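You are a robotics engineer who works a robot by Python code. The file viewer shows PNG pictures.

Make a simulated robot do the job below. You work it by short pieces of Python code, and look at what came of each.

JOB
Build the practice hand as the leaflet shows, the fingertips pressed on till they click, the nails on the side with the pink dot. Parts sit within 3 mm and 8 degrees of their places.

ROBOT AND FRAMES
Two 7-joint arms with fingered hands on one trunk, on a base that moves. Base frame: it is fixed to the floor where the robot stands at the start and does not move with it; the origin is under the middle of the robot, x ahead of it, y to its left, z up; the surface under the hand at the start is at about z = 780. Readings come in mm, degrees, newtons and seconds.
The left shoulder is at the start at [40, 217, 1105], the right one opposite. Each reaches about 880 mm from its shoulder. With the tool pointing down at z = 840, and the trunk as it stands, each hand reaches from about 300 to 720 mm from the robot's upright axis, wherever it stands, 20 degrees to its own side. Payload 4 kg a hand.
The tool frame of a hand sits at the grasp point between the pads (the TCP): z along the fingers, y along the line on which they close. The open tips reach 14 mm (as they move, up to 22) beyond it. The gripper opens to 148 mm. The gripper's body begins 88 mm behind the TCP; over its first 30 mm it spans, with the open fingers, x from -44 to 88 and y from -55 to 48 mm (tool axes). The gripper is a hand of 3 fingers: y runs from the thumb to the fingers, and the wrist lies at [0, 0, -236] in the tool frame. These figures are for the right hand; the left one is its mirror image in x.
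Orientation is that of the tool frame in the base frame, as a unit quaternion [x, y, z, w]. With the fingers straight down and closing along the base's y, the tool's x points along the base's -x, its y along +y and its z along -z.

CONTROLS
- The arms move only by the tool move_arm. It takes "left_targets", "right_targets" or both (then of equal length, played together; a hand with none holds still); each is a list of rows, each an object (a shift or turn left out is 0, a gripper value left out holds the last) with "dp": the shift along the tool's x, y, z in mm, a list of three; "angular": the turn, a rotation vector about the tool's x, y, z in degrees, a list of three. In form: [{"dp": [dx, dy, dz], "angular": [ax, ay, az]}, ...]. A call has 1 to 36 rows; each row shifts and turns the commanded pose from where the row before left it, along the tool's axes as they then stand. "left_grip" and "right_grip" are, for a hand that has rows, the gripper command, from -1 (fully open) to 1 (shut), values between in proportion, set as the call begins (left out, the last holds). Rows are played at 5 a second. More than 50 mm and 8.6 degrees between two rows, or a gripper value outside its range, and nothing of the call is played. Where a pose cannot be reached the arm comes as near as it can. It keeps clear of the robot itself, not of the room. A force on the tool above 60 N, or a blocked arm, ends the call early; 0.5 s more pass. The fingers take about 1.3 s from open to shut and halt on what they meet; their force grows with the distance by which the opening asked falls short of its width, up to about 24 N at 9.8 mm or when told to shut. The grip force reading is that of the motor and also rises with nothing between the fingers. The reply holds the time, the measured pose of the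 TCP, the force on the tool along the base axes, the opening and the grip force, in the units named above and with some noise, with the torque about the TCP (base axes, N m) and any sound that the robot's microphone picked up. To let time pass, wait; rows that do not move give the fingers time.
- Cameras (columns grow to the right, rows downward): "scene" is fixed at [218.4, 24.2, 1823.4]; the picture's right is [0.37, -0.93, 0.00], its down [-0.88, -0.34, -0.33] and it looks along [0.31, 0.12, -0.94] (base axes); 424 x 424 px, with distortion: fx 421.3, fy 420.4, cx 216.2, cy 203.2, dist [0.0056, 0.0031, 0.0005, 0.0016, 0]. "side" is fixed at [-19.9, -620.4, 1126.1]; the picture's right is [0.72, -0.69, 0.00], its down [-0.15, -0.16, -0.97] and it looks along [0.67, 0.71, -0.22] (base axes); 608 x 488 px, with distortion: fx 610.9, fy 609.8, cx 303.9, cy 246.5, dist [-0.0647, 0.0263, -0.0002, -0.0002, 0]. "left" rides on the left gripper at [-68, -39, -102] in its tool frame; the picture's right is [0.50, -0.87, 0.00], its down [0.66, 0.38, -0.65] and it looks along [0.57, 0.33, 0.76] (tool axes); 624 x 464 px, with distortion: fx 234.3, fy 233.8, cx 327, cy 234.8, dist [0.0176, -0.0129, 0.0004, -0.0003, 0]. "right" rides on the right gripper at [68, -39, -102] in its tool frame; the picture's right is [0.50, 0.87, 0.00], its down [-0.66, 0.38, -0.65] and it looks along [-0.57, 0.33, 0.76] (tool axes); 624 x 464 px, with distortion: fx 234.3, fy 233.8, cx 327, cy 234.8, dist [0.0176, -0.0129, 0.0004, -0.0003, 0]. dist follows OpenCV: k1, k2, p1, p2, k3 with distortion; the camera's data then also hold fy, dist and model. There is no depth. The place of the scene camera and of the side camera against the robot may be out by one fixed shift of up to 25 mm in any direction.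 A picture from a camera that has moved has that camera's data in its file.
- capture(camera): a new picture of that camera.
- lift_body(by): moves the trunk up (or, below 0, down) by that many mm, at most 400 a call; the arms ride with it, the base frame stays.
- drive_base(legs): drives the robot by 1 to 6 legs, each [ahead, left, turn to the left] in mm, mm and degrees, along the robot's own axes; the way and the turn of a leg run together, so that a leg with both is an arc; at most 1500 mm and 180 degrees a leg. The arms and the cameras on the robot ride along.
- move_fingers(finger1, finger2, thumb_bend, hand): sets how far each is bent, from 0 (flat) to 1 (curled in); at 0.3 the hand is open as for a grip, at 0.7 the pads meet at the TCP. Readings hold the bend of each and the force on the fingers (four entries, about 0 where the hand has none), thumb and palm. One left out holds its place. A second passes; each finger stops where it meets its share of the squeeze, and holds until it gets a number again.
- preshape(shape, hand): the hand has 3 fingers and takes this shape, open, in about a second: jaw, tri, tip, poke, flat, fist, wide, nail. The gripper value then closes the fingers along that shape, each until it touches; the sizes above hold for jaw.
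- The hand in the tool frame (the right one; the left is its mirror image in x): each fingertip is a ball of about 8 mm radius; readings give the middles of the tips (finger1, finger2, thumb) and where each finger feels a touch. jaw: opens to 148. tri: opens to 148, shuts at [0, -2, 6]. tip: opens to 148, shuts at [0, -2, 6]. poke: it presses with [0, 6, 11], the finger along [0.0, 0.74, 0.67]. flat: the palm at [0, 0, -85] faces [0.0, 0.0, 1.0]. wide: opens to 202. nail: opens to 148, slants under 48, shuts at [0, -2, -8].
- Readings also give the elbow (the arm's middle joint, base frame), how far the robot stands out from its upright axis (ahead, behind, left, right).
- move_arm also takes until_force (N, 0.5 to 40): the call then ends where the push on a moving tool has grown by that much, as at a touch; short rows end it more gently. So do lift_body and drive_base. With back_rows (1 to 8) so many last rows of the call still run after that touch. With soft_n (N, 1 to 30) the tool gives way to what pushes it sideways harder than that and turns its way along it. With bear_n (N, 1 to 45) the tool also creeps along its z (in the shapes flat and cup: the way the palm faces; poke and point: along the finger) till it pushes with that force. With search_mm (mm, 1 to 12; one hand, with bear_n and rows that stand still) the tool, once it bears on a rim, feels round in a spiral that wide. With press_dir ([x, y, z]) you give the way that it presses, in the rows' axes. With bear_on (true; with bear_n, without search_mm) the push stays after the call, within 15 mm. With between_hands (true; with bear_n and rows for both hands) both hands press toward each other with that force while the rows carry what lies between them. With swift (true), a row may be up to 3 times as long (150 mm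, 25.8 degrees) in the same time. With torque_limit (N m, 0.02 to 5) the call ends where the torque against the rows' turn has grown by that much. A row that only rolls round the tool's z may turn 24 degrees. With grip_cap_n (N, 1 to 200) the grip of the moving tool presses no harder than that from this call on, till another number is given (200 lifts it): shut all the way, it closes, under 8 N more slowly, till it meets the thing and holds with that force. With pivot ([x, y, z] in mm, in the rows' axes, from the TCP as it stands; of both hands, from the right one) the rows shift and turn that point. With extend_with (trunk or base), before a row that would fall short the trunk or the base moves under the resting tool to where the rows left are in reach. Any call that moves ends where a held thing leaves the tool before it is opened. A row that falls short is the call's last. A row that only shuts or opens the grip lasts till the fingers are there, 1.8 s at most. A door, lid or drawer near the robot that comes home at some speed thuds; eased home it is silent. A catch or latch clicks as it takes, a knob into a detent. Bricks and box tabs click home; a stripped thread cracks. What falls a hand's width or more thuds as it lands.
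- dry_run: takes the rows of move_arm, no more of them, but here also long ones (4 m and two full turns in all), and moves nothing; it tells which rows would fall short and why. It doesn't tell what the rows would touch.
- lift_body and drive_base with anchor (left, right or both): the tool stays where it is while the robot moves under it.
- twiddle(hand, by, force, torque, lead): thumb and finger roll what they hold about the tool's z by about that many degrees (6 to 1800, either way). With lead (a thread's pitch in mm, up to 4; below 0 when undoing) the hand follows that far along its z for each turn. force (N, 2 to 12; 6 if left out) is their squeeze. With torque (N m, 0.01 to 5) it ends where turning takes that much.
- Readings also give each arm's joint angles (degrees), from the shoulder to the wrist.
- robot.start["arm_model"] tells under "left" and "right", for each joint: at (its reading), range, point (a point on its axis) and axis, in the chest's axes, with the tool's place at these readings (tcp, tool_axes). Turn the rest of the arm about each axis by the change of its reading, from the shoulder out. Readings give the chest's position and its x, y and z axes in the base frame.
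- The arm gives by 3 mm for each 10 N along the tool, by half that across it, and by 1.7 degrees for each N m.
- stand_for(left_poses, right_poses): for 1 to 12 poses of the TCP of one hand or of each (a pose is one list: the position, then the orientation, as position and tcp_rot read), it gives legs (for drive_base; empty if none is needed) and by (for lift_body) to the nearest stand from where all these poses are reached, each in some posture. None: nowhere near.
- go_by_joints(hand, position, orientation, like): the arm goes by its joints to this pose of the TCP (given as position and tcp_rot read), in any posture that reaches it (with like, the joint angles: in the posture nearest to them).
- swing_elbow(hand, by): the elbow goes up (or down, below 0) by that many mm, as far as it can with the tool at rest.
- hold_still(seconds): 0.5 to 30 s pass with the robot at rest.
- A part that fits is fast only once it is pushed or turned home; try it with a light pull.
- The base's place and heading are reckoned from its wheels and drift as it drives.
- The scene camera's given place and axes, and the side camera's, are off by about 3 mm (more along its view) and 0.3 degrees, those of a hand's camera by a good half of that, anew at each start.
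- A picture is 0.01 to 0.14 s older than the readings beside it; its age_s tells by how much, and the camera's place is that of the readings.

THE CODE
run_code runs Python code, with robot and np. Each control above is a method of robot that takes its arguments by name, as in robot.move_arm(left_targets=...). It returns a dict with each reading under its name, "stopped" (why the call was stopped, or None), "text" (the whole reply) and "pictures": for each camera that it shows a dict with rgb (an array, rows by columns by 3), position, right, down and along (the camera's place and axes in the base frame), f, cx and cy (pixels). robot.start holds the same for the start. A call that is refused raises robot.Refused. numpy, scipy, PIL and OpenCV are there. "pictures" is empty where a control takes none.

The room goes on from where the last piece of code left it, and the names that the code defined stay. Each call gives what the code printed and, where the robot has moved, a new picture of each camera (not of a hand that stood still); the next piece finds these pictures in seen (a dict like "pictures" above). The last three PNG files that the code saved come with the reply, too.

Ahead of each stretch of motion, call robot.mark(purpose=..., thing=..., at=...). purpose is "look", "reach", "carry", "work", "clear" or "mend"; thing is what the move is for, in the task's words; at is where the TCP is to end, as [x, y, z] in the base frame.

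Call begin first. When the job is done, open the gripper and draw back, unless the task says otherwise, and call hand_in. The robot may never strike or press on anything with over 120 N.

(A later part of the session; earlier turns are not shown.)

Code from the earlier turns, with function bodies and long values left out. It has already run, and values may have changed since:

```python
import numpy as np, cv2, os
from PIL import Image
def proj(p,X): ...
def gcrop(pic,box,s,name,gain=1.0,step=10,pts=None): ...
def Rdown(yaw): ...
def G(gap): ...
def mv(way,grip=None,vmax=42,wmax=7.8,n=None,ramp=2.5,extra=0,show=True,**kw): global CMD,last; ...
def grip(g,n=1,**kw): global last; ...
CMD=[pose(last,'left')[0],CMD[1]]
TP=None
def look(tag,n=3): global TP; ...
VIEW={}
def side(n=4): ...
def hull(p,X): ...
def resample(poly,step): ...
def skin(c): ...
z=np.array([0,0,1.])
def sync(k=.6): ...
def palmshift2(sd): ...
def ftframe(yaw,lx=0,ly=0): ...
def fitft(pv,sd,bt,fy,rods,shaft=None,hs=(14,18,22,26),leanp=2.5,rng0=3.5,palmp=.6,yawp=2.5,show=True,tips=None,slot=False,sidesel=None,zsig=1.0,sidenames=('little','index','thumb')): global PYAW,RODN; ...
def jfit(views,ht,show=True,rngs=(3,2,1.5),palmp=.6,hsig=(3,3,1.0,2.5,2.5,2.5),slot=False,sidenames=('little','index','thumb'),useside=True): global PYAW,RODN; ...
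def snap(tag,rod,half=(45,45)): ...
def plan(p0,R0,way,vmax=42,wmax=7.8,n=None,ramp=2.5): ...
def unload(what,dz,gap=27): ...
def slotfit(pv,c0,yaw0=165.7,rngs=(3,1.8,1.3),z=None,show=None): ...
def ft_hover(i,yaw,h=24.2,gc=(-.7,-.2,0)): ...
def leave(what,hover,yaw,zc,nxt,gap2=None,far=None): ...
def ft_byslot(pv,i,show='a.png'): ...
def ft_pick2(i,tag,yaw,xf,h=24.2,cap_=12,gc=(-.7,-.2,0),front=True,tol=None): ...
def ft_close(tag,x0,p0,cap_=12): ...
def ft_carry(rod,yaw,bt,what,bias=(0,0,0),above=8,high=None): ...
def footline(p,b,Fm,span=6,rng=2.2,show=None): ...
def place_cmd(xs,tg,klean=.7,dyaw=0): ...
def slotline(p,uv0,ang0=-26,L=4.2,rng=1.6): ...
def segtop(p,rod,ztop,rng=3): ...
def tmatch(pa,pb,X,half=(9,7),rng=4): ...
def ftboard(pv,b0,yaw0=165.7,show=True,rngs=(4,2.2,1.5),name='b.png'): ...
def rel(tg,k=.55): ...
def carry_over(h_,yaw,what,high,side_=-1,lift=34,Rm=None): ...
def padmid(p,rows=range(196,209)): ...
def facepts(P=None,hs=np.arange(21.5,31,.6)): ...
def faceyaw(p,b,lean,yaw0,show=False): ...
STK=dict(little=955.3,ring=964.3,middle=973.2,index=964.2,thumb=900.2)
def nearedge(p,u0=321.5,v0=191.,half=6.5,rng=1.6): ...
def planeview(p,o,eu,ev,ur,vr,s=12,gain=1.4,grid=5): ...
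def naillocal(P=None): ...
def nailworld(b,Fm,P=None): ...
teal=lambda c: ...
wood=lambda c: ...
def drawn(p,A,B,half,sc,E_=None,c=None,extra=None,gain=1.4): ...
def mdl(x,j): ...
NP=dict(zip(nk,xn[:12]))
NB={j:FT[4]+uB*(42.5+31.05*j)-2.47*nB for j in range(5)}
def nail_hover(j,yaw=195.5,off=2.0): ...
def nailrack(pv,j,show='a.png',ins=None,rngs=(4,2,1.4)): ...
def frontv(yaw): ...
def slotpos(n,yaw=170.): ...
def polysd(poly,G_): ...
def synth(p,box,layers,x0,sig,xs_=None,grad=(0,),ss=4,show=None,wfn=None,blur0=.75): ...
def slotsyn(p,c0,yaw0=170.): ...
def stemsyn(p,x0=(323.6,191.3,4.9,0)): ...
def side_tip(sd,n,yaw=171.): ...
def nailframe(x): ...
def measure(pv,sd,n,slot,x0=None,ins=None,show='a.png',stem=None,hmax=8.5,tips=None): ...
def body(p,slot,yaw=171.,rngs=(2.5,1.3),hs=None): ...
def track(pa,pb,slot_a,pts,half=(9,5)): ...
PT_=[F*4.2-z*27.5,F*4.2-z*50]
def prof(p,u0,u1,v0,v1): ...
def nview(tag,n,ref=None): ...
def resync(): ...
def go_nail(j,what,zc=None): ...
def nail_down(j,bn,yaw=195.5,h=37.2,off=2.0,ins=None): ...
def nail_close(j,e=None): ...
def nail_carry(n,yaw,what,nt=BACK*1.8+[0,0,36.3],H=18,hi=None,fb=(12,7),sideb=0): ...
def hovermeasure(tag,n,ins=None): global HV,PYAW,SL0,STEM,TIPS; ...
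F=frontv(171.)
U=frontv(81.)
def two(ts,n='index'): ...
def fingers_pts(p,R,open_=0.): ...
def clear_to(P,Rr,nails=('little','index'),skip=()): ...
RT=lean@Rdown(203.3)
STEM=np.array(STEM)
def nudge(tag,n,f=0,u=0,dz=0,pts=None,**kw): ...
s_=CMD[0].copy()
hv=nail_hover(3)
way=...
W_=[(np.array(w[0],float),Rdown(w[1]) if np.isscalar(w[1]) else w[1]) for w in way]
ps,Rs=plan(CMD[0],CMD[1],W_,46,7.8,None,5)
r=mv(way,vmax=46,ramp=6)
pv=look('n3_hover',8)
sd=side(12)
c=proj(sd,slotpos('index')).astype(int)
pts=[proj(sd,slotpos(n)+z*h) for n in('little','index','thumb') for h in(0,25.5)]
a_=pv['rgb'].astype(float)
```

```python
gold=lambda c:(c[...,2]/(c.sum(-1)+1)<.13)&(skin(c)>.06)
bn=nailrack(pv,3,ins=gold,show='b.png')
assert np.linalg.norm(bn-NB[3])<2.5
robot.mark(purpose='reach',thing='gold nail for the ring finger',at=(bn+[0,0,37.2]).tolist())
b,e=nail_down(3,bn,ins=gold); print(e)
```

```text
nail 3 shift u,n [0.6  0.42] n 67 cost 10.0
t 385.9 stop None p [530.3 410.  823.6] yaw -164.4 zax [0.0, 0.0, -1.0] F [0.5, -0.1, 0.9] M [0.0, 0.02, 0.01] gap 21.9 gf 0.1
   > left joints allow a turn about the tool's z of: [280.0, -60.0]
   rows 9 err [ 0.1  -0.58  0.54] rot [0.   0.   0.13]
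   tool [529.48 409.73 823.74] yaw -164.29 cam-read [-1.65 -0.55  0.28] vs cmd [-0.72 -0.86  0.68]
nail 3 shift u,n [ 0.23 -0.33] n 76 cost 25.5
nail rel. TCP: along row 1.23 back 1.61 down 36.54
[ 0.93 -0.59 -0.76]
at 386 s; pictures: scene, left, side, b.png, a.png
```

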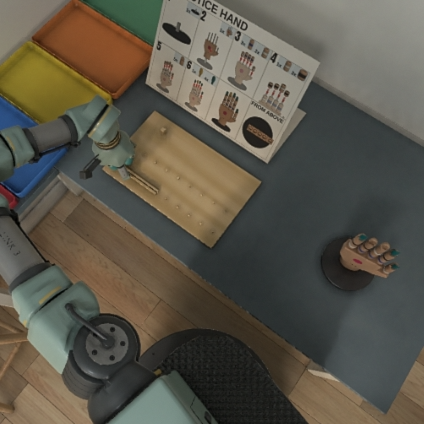

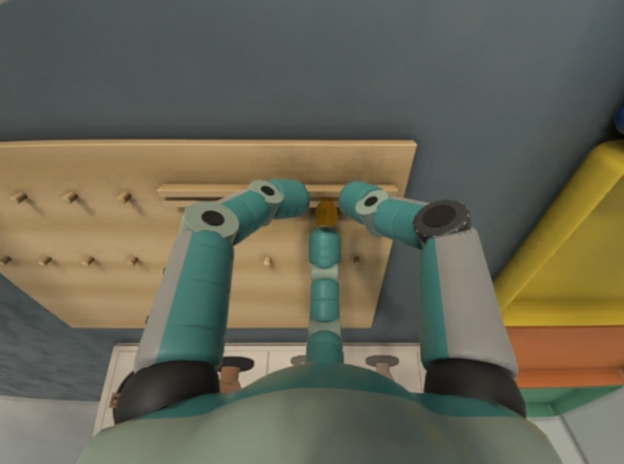

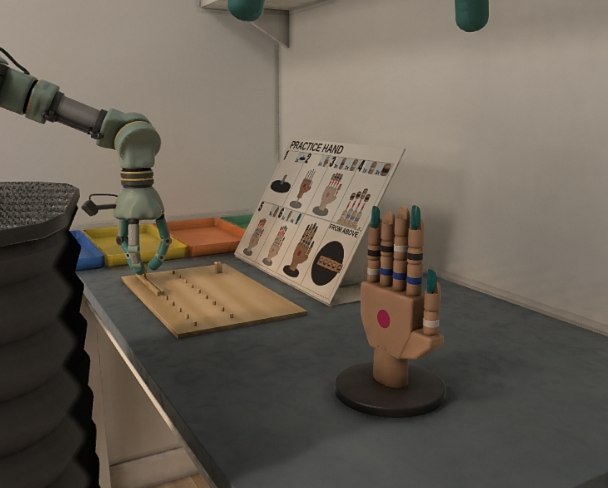

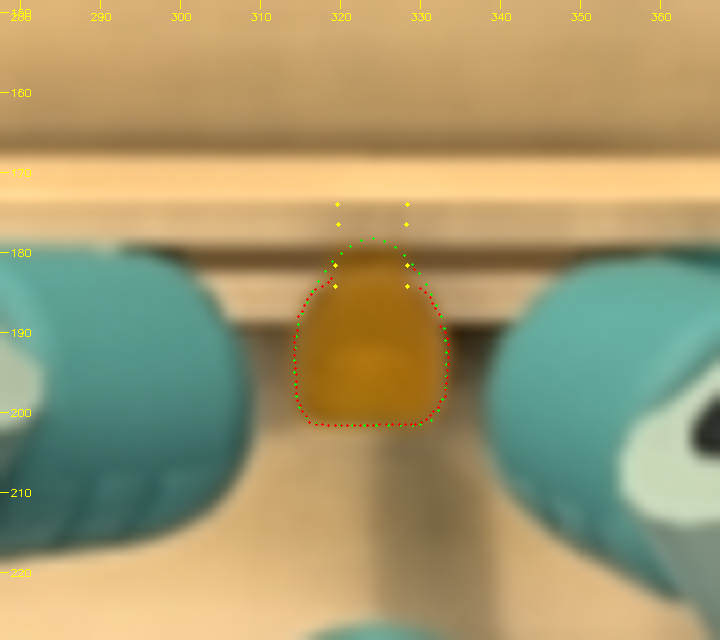

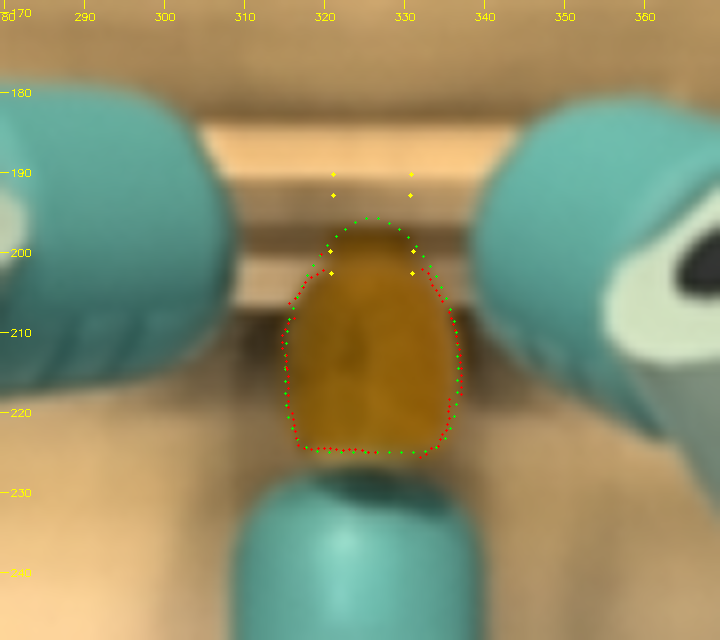

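```python
r=nail_close(3,np.array([1.1,-0.2,-0.4]))
```

```text
t 388.5 stop None p [530.  411.  823.8] yaw -164.4 zax [0.002, 0.0, -1.0] F [0.6, 0.4, -0.7] M [0.02, -0.03, 0.0] gap 1.9 gf 5.9
   > left joints allow a turn about the tool's z of: [280.0, -60.0]
   rows 6 err [-0.28 -0.7   0.34] rot [ 0.02 -0.11  0.13]
[[-7.5, 2.9, 6.0], [7.8, 4.1, 5.9], [0.4, -8.2, 5.3]] [5.5, 7.0, 0.0, 0.0, 4.6, 0.1]
[[-1.7, 3.1, 5.4], [2.8, 1.9, 6.3], [2.0, -2.7, 5.1]]
   tool [529.75 411.22 824.06] yaw -164.26 cam-read [-0.5   0.45  0.53] vs cmd [-0.53 -0.47  0.6 ]
at 389 s; pictures: scene, left, side, a.png
```

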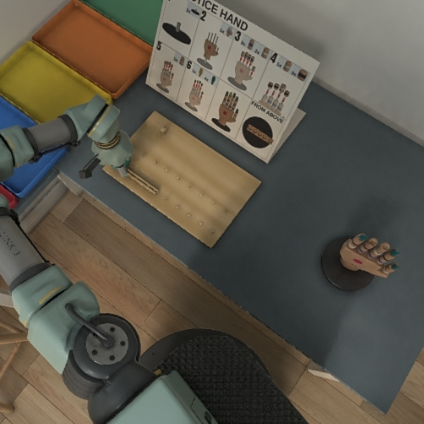

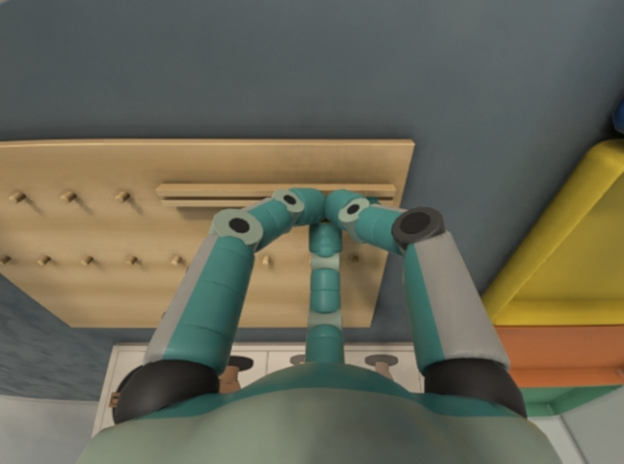

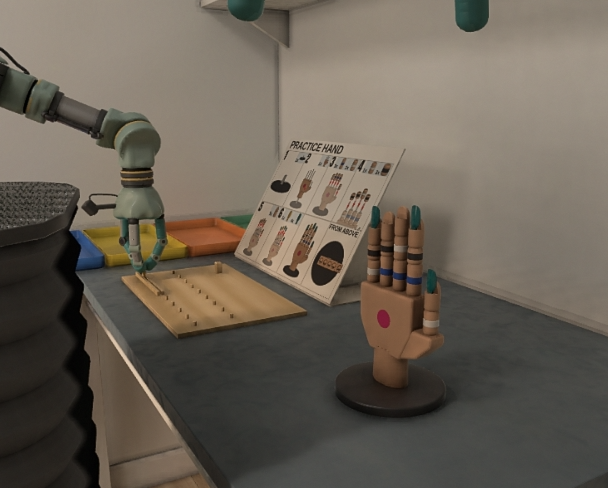

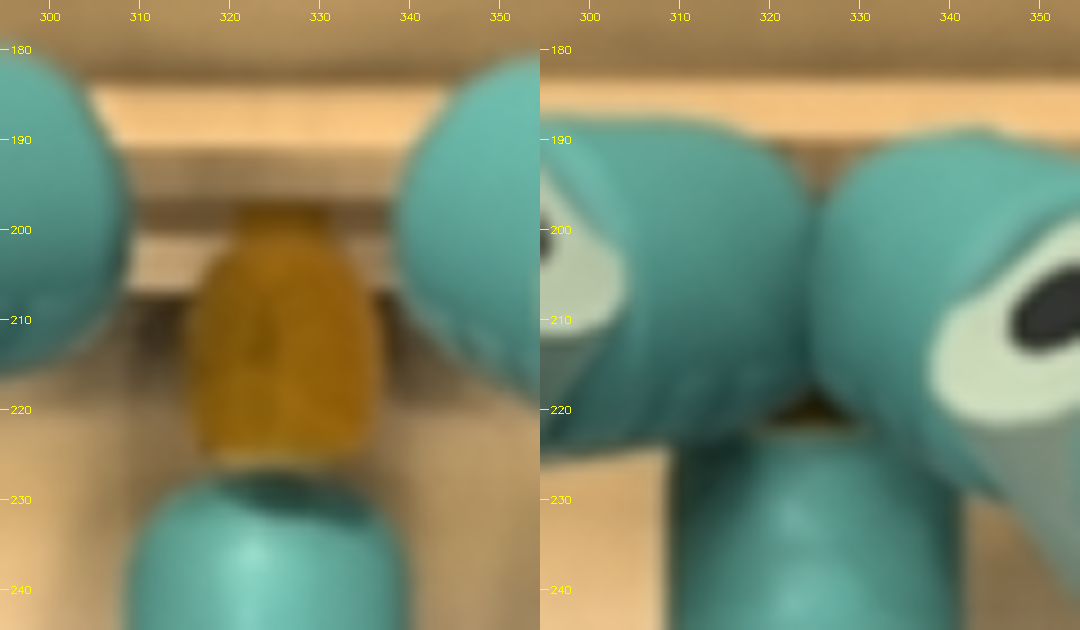

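```python
print([(n,np.round((slotpos(n)-slotpos('ring'))@U,2)) for n in STK], NP)
def sph(n=300):
    i=np.arange(n)+.5; ph=np.arccos(1-2*i/n); th=np.pi*(1+5**.5)*i; return np.c_[np.cos(th)*np.sin(ph),np.sin(th)*np.sin(ph),np.cos(ph)]
SP=sph(600)
def padpts(a,B,d,r,zc,rho,ang=35,L=16):
    c=d*r+np.array([0,0,zc]); c2=c+L*(d*np.sin(np.radians(ang))-np.array([0,0,np.cos(np.radians(ang))]))
    return a+np.vstack([c+SP*rho,c2+SP*rho])@B.T
D3=[np.array([-.866,.5,0]),np.array([.866,.5,0]),np.array([0,-1.,0])]
def showpads(tag,rs,zc,rho,ang,boxs):
    pv=VIEW[tag]; sd=VIEW[tag+'_sd']; a,B=pv['tool']; out=[]
    so=side_tip(VIEW['in1_sd'],'index'); off=so[3]*so[0][0]+z*so[0][1]
    for p,box,sc,o in((pv,(280,172,370,262),7,0),(sd,boxs,9,off)):
        pts=np.vstack([resample(hull(p,padpts(a+o,B,d,r,zc,rho,ang))[0],1.5)[0] for d,r in zip(D3,rs)])
        out.append(gcrop(p,box,sc,'tmp.jpg',1.4,step=10,pts=pts))
    return np.hstack(out)
Image.fromarray(np.vstack([showpads('in7',(17.7,20.7,18.4),6.5,9.0,30,(372,165,442,235)),showpads('in6',(9.4,10.6,8.4),6.,9.0,40,(372,165,442,235))])).save('a.png')
```

```text
[('little', np.float64(22.01)), ('ring', np.float64(0.0)), ('middle', np.float64(-22.01)), ('index', np.float64(-43.94)), ('thumb', np.float64(-71.54))] {'H': np.float64(36.14124914790517), 'hb': np.float64(7.751530824744176), 'hm': np.float64(19.674749544056017), 'W': np.float64(6.616909053102429), 'pt': np.float64(2.998121910245285), 'pb': np.float64(1.6354649638052723), 'k': np.float64(0.09180756945491397), 'f0': np.float64(1.9856760445792976), 'kl': np.float64(1.4670220704607035), 'sw': 3.3, 'st': 1.05, 'hs': 12.0}
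at 389 s; pictures: a.png
```

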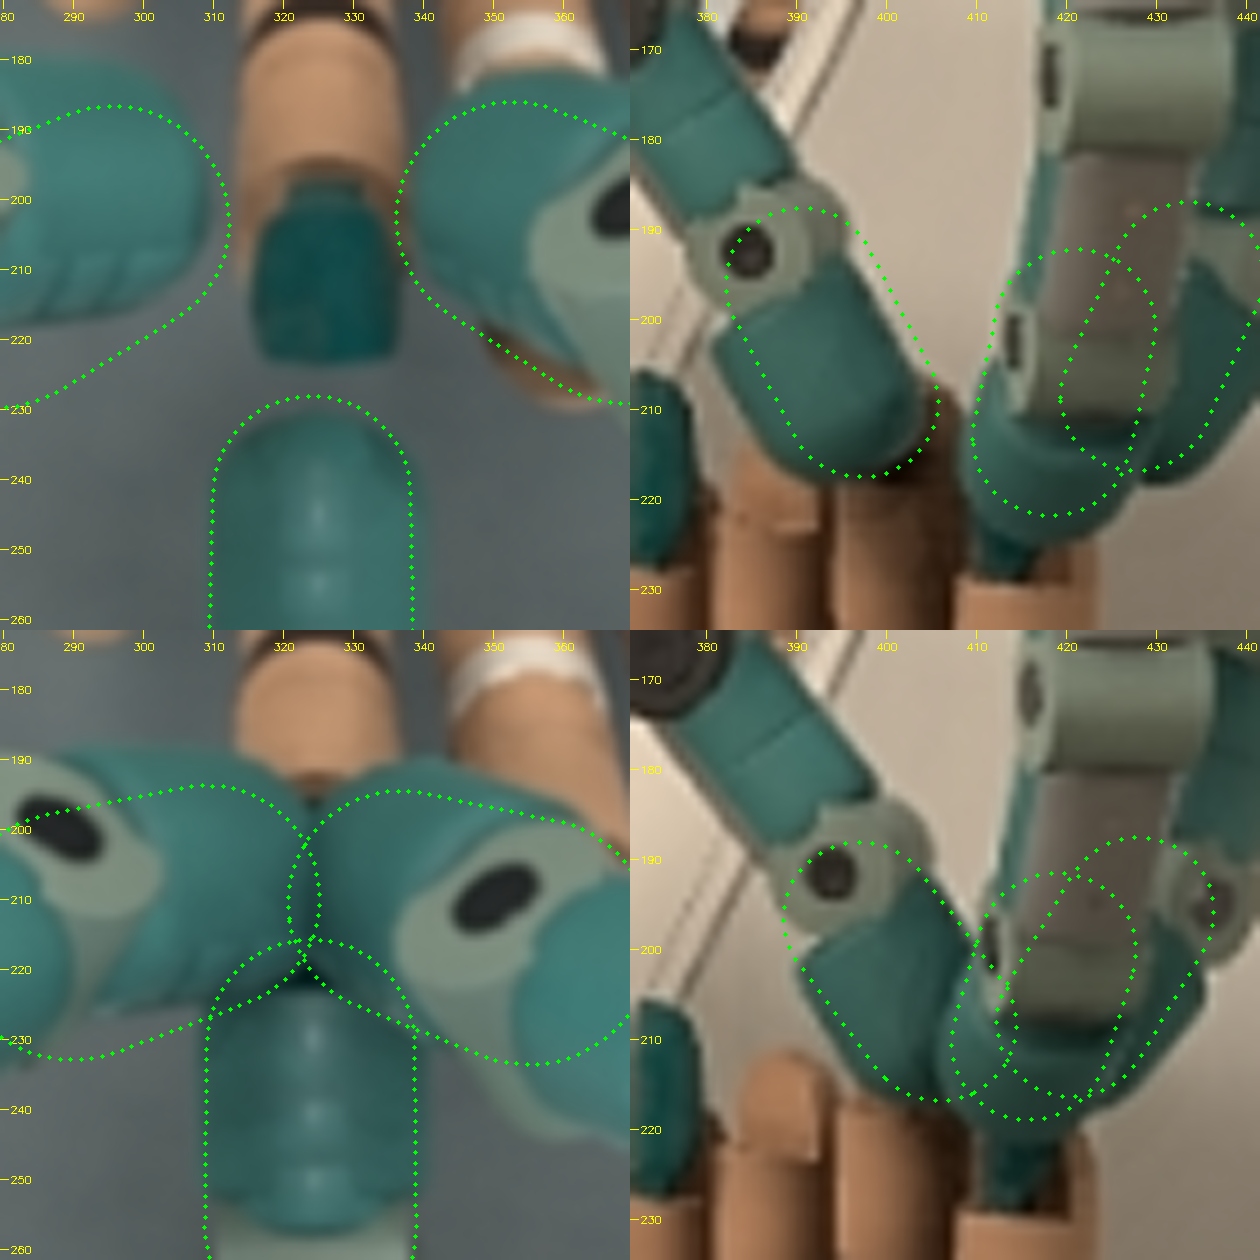

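```python
r=nail_carry('ring',201.5,'gold nail for the ring finger',H=18.5)
pv,sd,xn=hovermeasure('rn1','ring',ins=gold)
```

```text
t 394.1 stop None p [ 507.1 -191.2 1037.1] yaw -158.5 zax [0.004, 0.003, -1.0] F [-0.8, 0.0, -1.1] M [0.04, 0.01, -0.02] gap 1.5 gf 6.6
   > left joints allow a turn about the tool's z of: [340.0, -30.0]
   rows 21 err [-1.77 -1.7  -2.  ] rot [ 0.16 -0.2  -0.05]
   tool [ 507.26 -191.   1037.6 ] yaw -158.50 cam-read [0.32 0.4  0.99] vs cmd [-1.61 -1.5  -1.5 ]
slot d front -0.61 row -1.62 yaw,w,t,blur [169.95   7.51   2.5    0.81] rms 3.4 body [ 0.06 -0.07 24.   49.  ]
stem [323.87 190.47   5.15  -0.03] 2.1625464712755447
tip from slot: front 2.97 row -0.17 up 17.86 | lean front -2.3 row -0.1 yaw 172.3 grow 0.03| side tip offs [ 0.08 -0.17] 32 n 21 cost 2.3 stem px [323.87 190.47   5.15  -0.03] tip in tool [ 0.82  0.67 35.44]
at 394 s; pictures: scene, left, side, b.png, a.png
```

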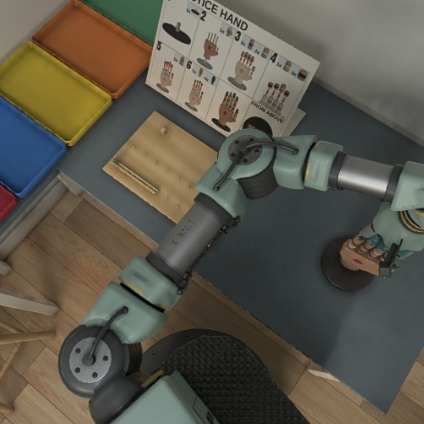

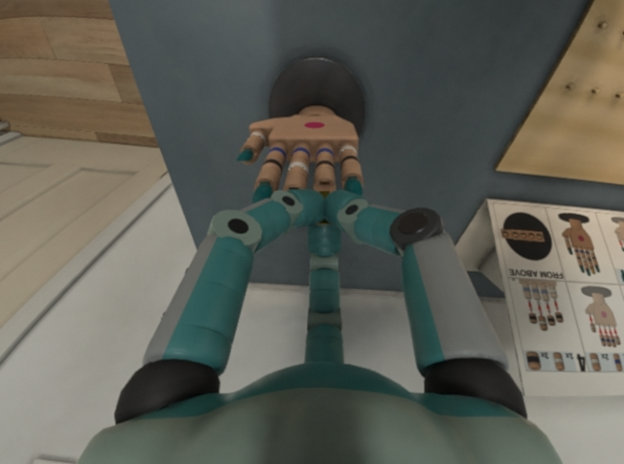

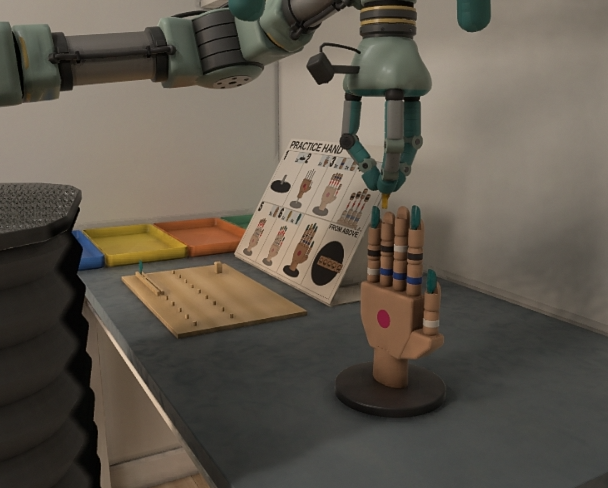

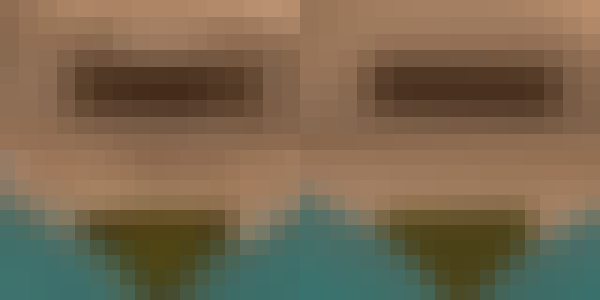

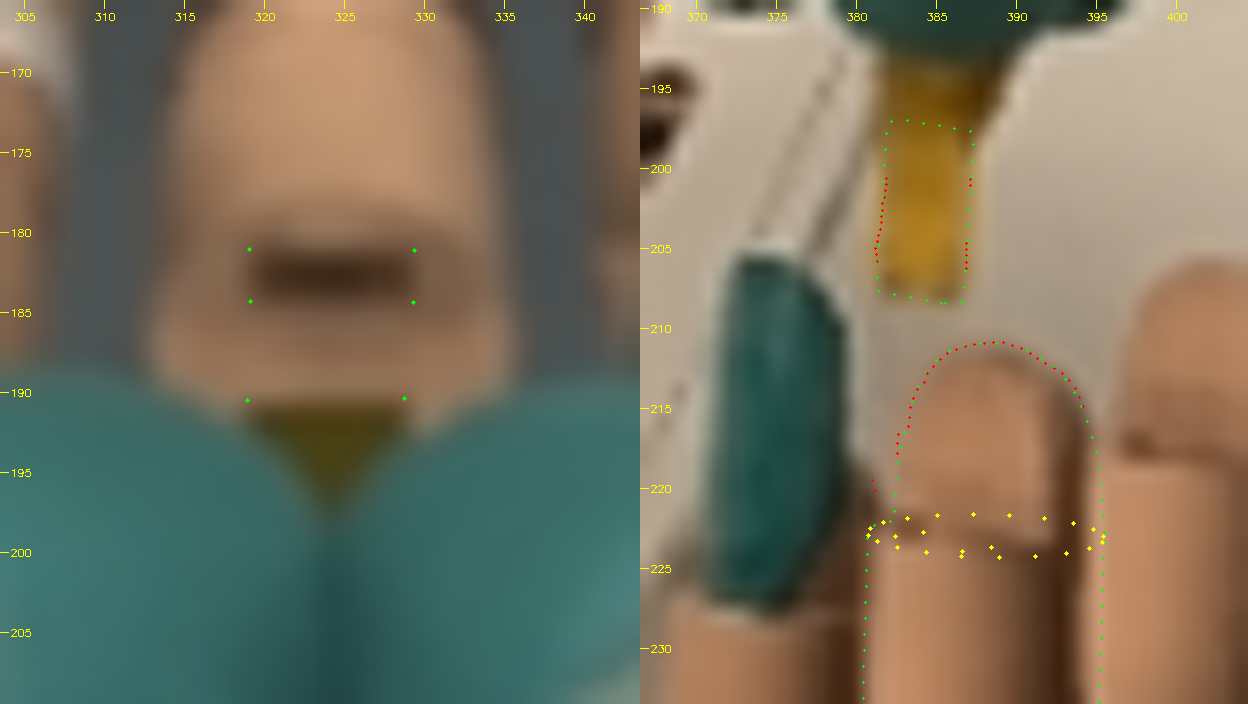

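```python
p0=TP[0].copy(); Z0=p0[2]-17.5; PTT=PT_[:1]
tg=rel(p0-F*2.5+U*.17-z*15.6,k=.5)
robot.mark(purpose='carry',thing='gold nail for the ring finger',at=(tg-z*9).tolist())
r=mv([(rel(p0-F*1.2+U*.1-z*7.5,k=.5),200.9),(tg,200.4)],vmax=4,ramp=1.5,until_force=2)
def check(tag,n,p0):
    pv,sd=nview(tag,n); H=TP[0][2]-Z0; print('H %.2f moved front %.2f row %.2f'%(H,(TP[0]-p0)@F,(TP[0]-p0)@U))
    sl=track(VIEW[HV],pv,SL0,PTT); print('slot front edge px',proj(pv,sl+F*1.4),'wanted for stem',proj(pv,sl+F*1.1+z*max(H,0)),'stem',STEM[:2])
check('rn2','ring',p0)
```

```text
t 395.8 stop None p [ 511.5 -189.9 1021.9] yaw -159.5 zax [0.002, 0.0, -1.0] F [-0.2, 0.2, 0.1] M [0.04, 0.03, 0.01] gap 1.5 gf 5.9
   > left joints allow a turn about the tool's z of: [340.0, -30.0]
   rows 6 err [ 0.94  0.57 -0.85] rot [ 0.02 -0.11  0.11]
   tool [ 510.87 -190.27 1021.75] yaw -159.50 cam-read [-1.26 -0.75 -0.3 ] vs cmd [ 0.31  0.2  -1.  ]
palm [ 0.09 -0.27  0.1   2.15]
H 1.65 moved front -3.45 row 1.28
track [(1.19, 0.85, 0.979)]
slot front edge px [323.64 186.31] wanted for stem [323.63 187.94] stem [323.87 190.47]
at 396 s; pictures: scene, left, side, a.png
```

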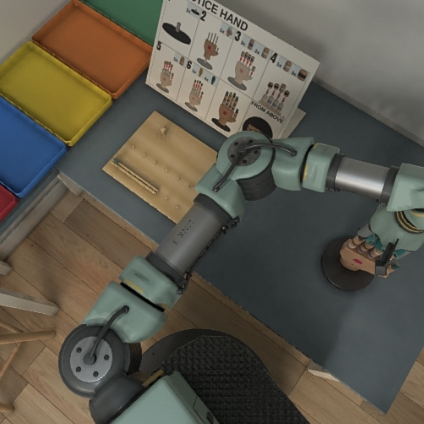

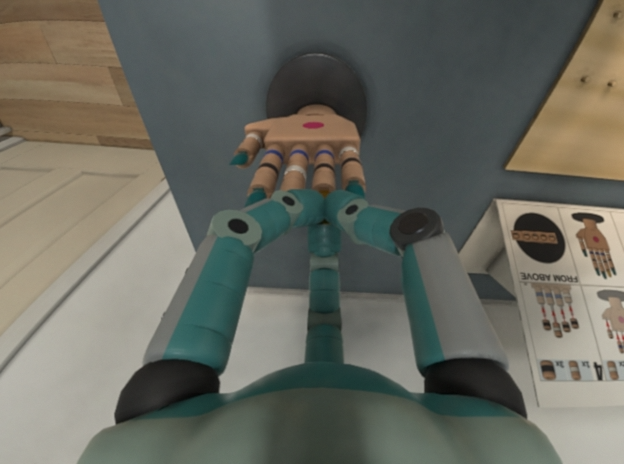

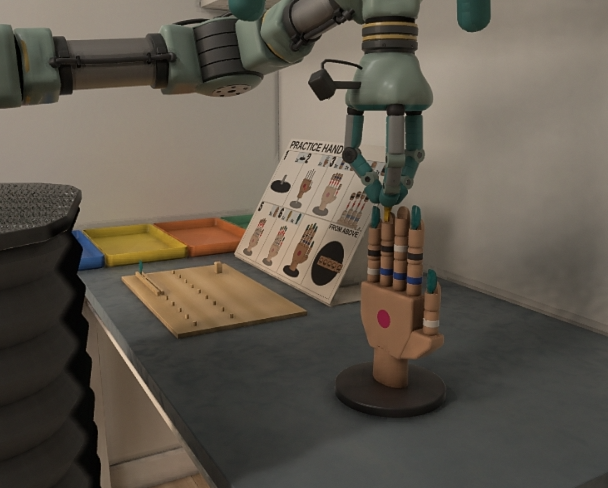

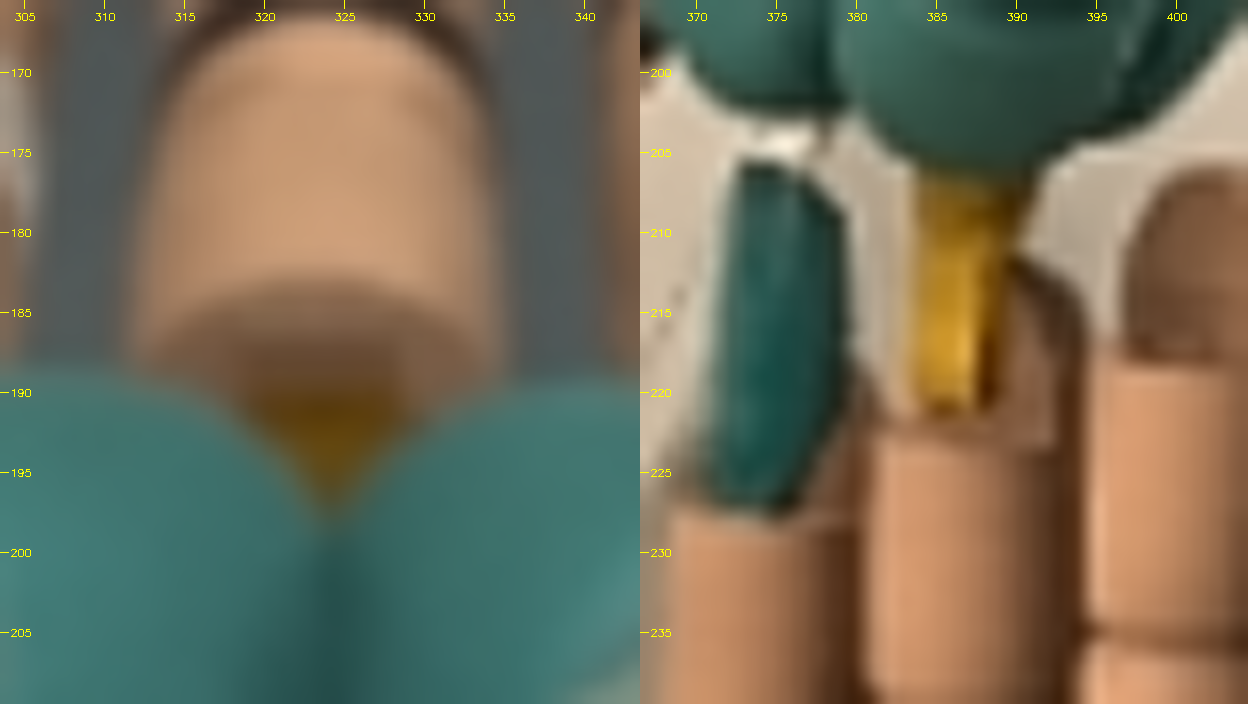

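```python
robot.mark(purpose='work',thing='gold nail into the ring fingertip',at=(TP[0]+F*1.8-z*9).tolist())
r=nudge('rn3','ring',f=1.8,u=-.15,dz=-.5); two(('rn2','rn3'),'ring')
```

```text
t 396.6 stop None p [ 509.9 -190.1 1020.8] yaw -159.4 zax [0.004, 0.003, -1.0] F [0.2, 0.4, 0.0] M [-0.02, 0.01, 0.0] gap 2.4 gf 6.3
   > left joints allow a turn about the tool's z of: [340.0, -30.0]
   rows 3 err [ 1.14  0.24 -1.45] rot [ 0.15 -0.21  0.22]
   tool [ 509.79 -189.58 1021.31] yaw -159.36 cam-read [-0.22  1.04  1.01] vs cmd [ 1.03  0.76 -0.94]
palm [-0.07 -0.17  0.09  1.69]
H 1.21 moved front 1.18 row 0.52
track [(0.47, 1.45, 0.972)]
slot front edge px [323.65 189.05] wanted for stem [323.65 190.36] stem [323.87 190.47]
at 397 s; pictures: scene, side, a.png
```

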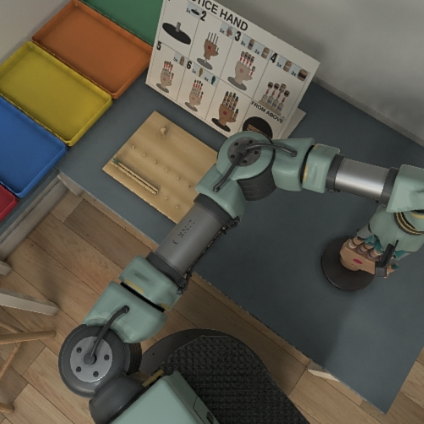

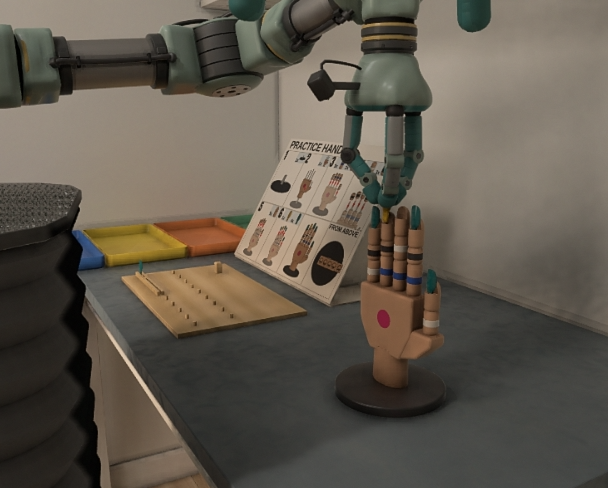

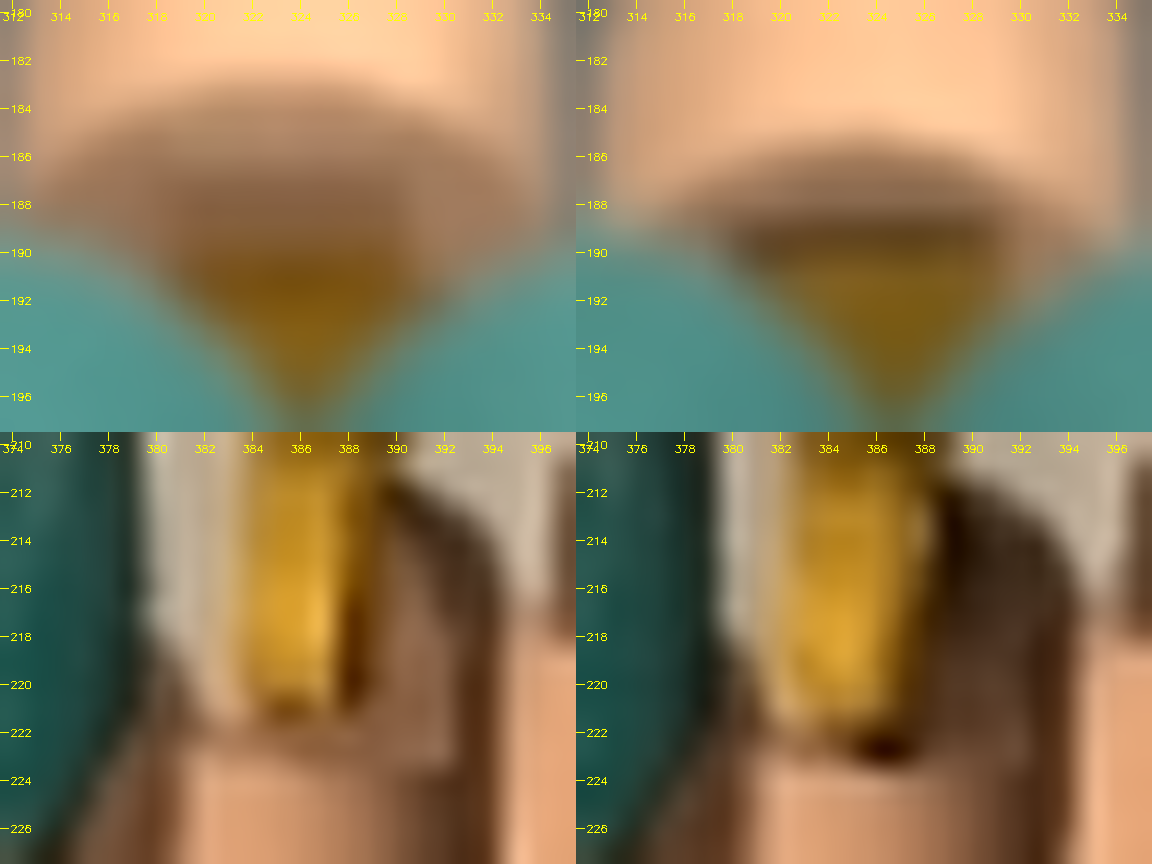

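```python
p0=TP[0].copy(); a=CMD[0]+F*.3-U*.3-z*.5
r=mv([(a,CMD[1]),(a-z*7.7,CMD[1])],vmax=1.3,ramp=1.5,until_force=2.0)
check('rn4','ring',p0); print(r['left_finger forces'])
```

```text
t 398.1 stop stopped in row 5 (left hand): the force on the tool changed by as much as was asked; the commanded pose now lies on the row's line, as far along as the tool got p [ 508.8 -190.5 1020. ] yaw -159.4 zax [0.002, 0.002, -1.0] F [-0.7, -0.3, 1.0] M [-0.01, 0.02, 0.02] gap 2.3 gf 6.0
   > left joints allow a turn about the tool's z of: [340.0, -30.0]
   > stopped in row 5 (left hand): the force on the tool changed by as much as was asked; the commanded pose now lies on the row's line, as far along as the tool got
   rows 8 err [0.38 0.09 5.95] rot [ 0.13 -0.09  0.22]
   tool [ 508.84 -190.63 1019.55] yaw -159.39 cam-read [ 0.07 -0.26 -0.89] vs cmd [ 0.04 -0.13 -0.45]
palm [-0.15 -0.23  0.12  1.77]
H -0.54 moved front 0.78 row -1.19
track [(0.56, 0.61, 0.981)]
slot front edge px [324.24 191.38] wanted for stem [324.24 191.77] stem [323.87 190.47]
[6.2, 7.7, 0.0, 0.0, 3.8, 0.1]
at 398 s; pictures: scene, side, a.png
```

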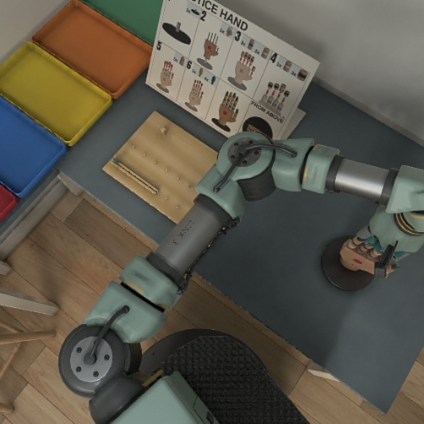

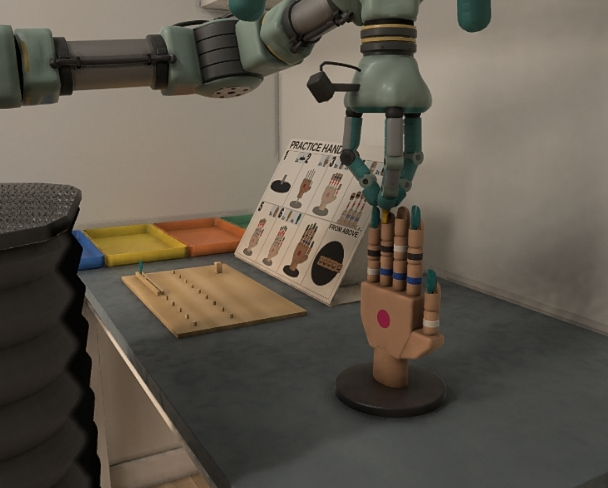

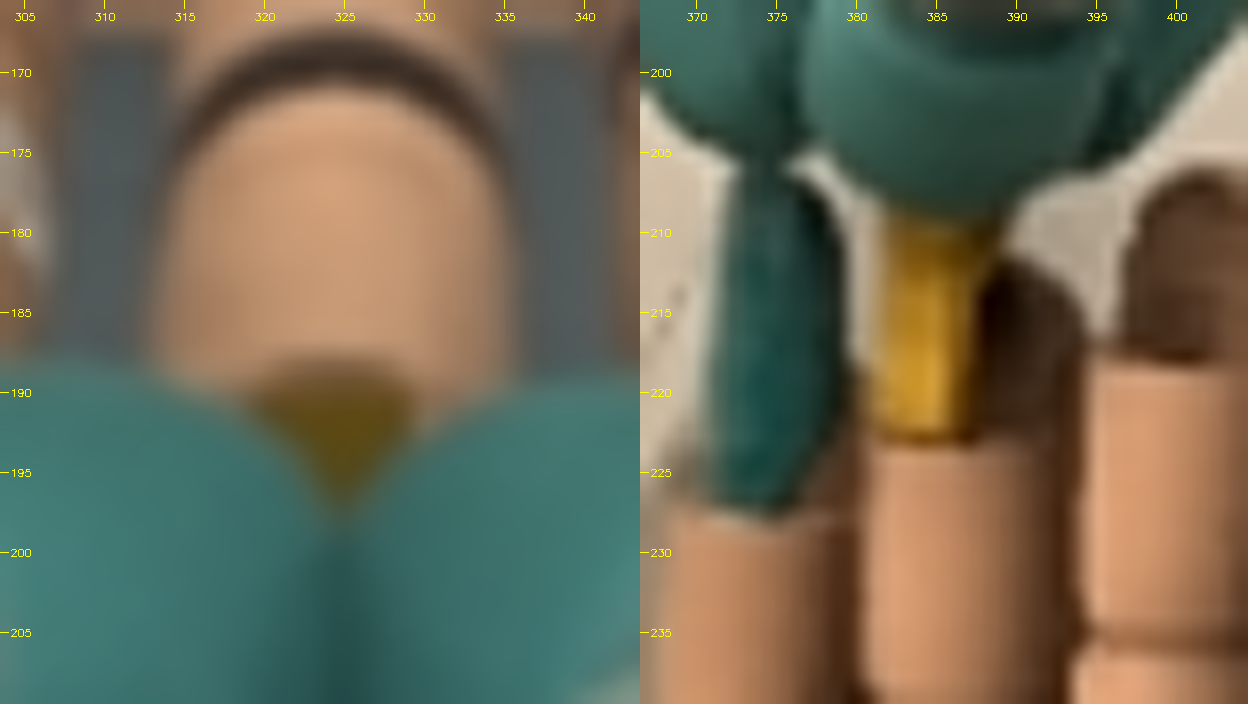

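```python
robot.mark(purpose='mend',thing='gold nail into the ring fingertip',at=(TP[0]-F*1.1).tolist())
r=nudge('rn5','ring',f=-1.0,u=.1,dz=.4); two(('rn4','rn5'),'ring')
```

```text
t 398.5 stop None p [ 508.9 -189.6 1019.4] yaw -159.5 zax [0.002, 0.002, -1.0] F [0.0, -0.4, 0.9] M [-0.03, 0.04, 0.02] gap 2.3 gf 6.1
   > left joints allow a turn about the tool's z of: [340.0, -30.0]
   rows 2 err [-0.9   0.96 -1.  ] rot [ 0.13 -0.09  0.11]
   tool [ 509.1  -189.83 1019.58] yaw -159.46 cam-read [ 0.41 -0.46  0.36] vs cmd [-0.7   0.73 -0.82]
palm [-0.1  -0.14  0.11  1.34]
H -0.51 moved front -0.14 row 0.83
track [(0.55, 1.22, 0.985)]
slot front edge px [323.87 191.12] wanted for stem [323.88 191.51] stem [323.87 190.47]
at 399 s; pictures: scene, side, a.png
```

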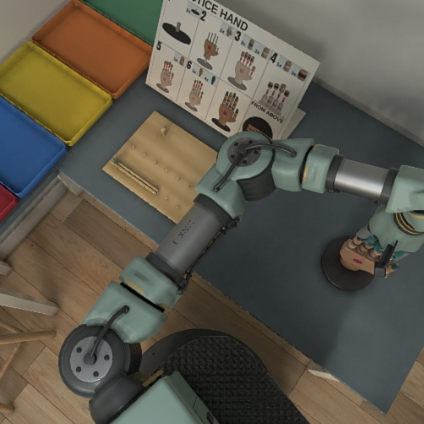

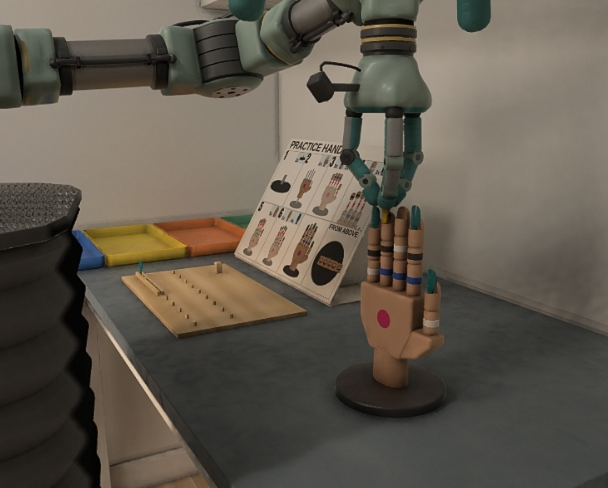

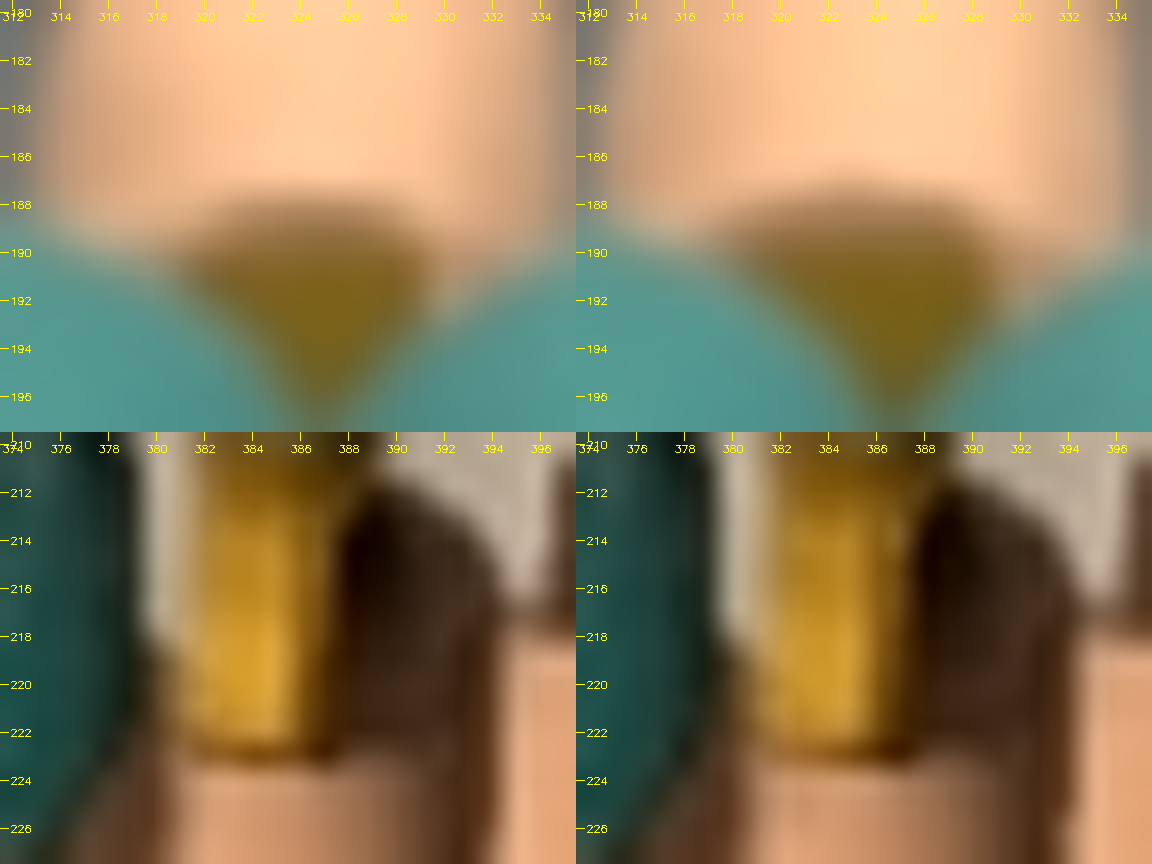

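```python
r=nudge('rn6','ring',f=-1.1,u=-.1,dz=.5); two(('rn5','rn6'),'ring')
```

```text
t 399.4 stop None p [ 511.5 -189.6 1019.9] yaw -159.4 zax [0.004, 0.003, -1.0] F [-1.0, 0.3, -1.0] M [0.03, 0.03, -0.02] gap 2.3 gf 6.3
   > left joints allow a turn about the tool's z of: [340.0, -30.0]
   rows 2 err [ 0.63  1.23 -1.  ] rot [ 0.15 -0.21  0.22]
   tool [ 511.24 -190.12 1019.88] yaw -159.35 cam-read [-0.51 -1.03 -0.05] vs cmd [ 0.37  0.71 -1.02]
palm [-0.   -0.23  0.07  1.42]
H -0.22 moved front -2.16 row 0.05
track [(0.23, 1.05, 0.98)]
slot front edge px [323.51 188.48] wanted for stem [323.51 188.88] stem [323.87 190.47]
at 399 s; pictures: scene, side, a.png
```

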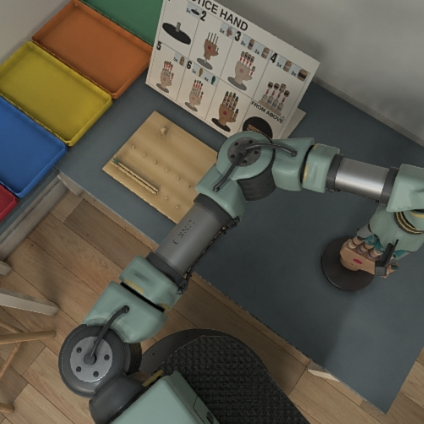

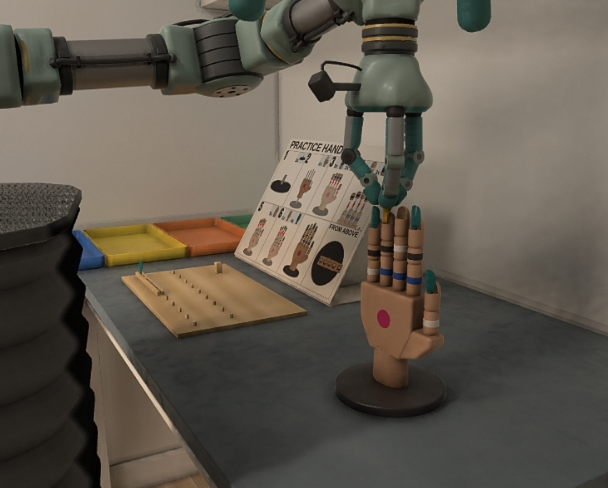

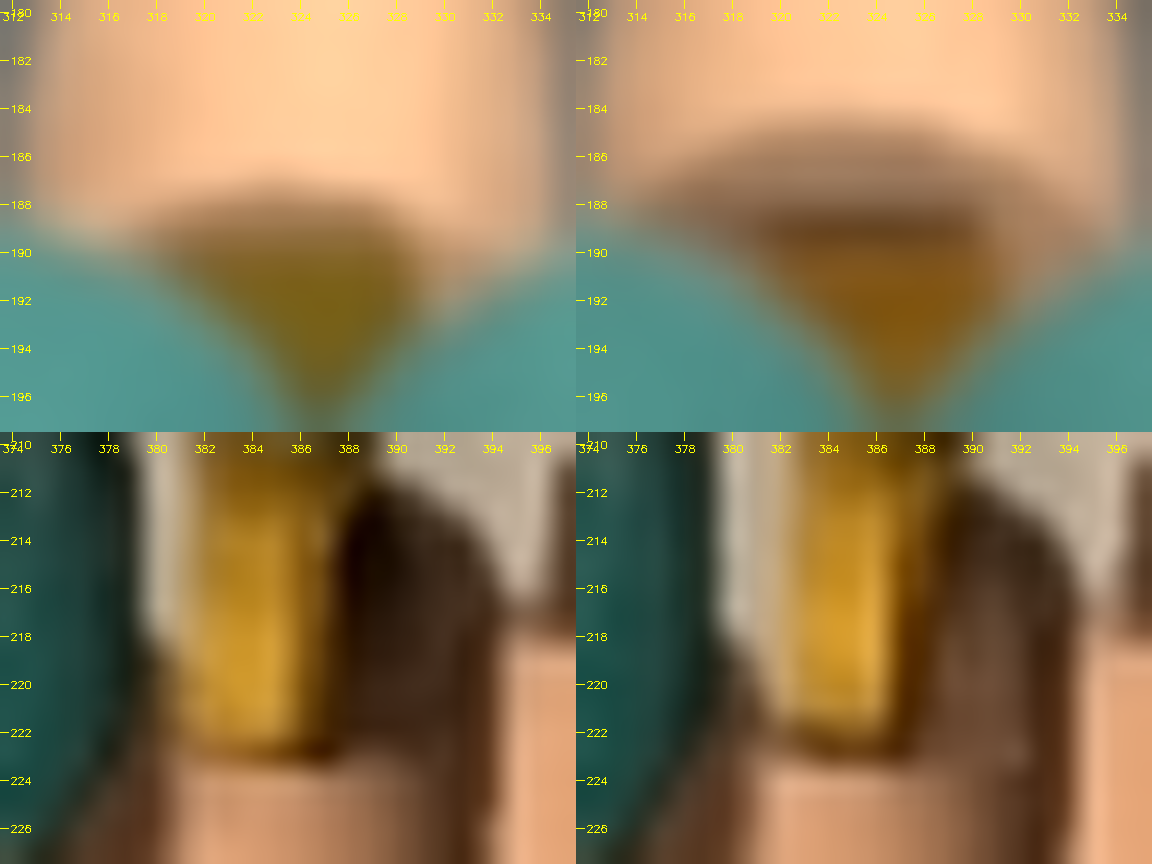

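```python
robot.mark(purpose='work',thing='gold nail into the ring fingertip',at=(TP[0]+F*.7-z*7).tolist())
r=nudge('rn7','ring',f=1.0,u=-.45,dz=0,vmax=.22,bear_n=1.2); two(('rn6','rn7'),'ring')
```

```text
t 400.8 stop None p [ 509.4 -189.  1019.1] yaw -159.4 zax [0.004, 0.001, -1.0] F [-0.5, -1.0, 3.0] M [-0.04, -0.02, 0.0] gap 1.5 gf 6.3
   > left joints allow a turn about the tool's z of: [340.0, -30.0]
   rows 6 err [-0.42  2.12 -1.8 ] rot [ 0.04 -0.23  0.22]
   tool [ 509.39 -189.56 1019.38] yaw -159.38 cam-read [-0.03 -1.13  0.57] vs cmd [-0.43  1.55 -1.52]
palm [-0.09 -0.3   0.09  0.95]
H -0.71 moved front 1.92 row 0.26
track [(1.03, 1.15, 0.985)]
slot front edge px [323.37 190.3 ] wanted for stem [323.37 190.7 ] stem [323.87 190.47]
at 401 s; pictures: scene, side, a.png
```

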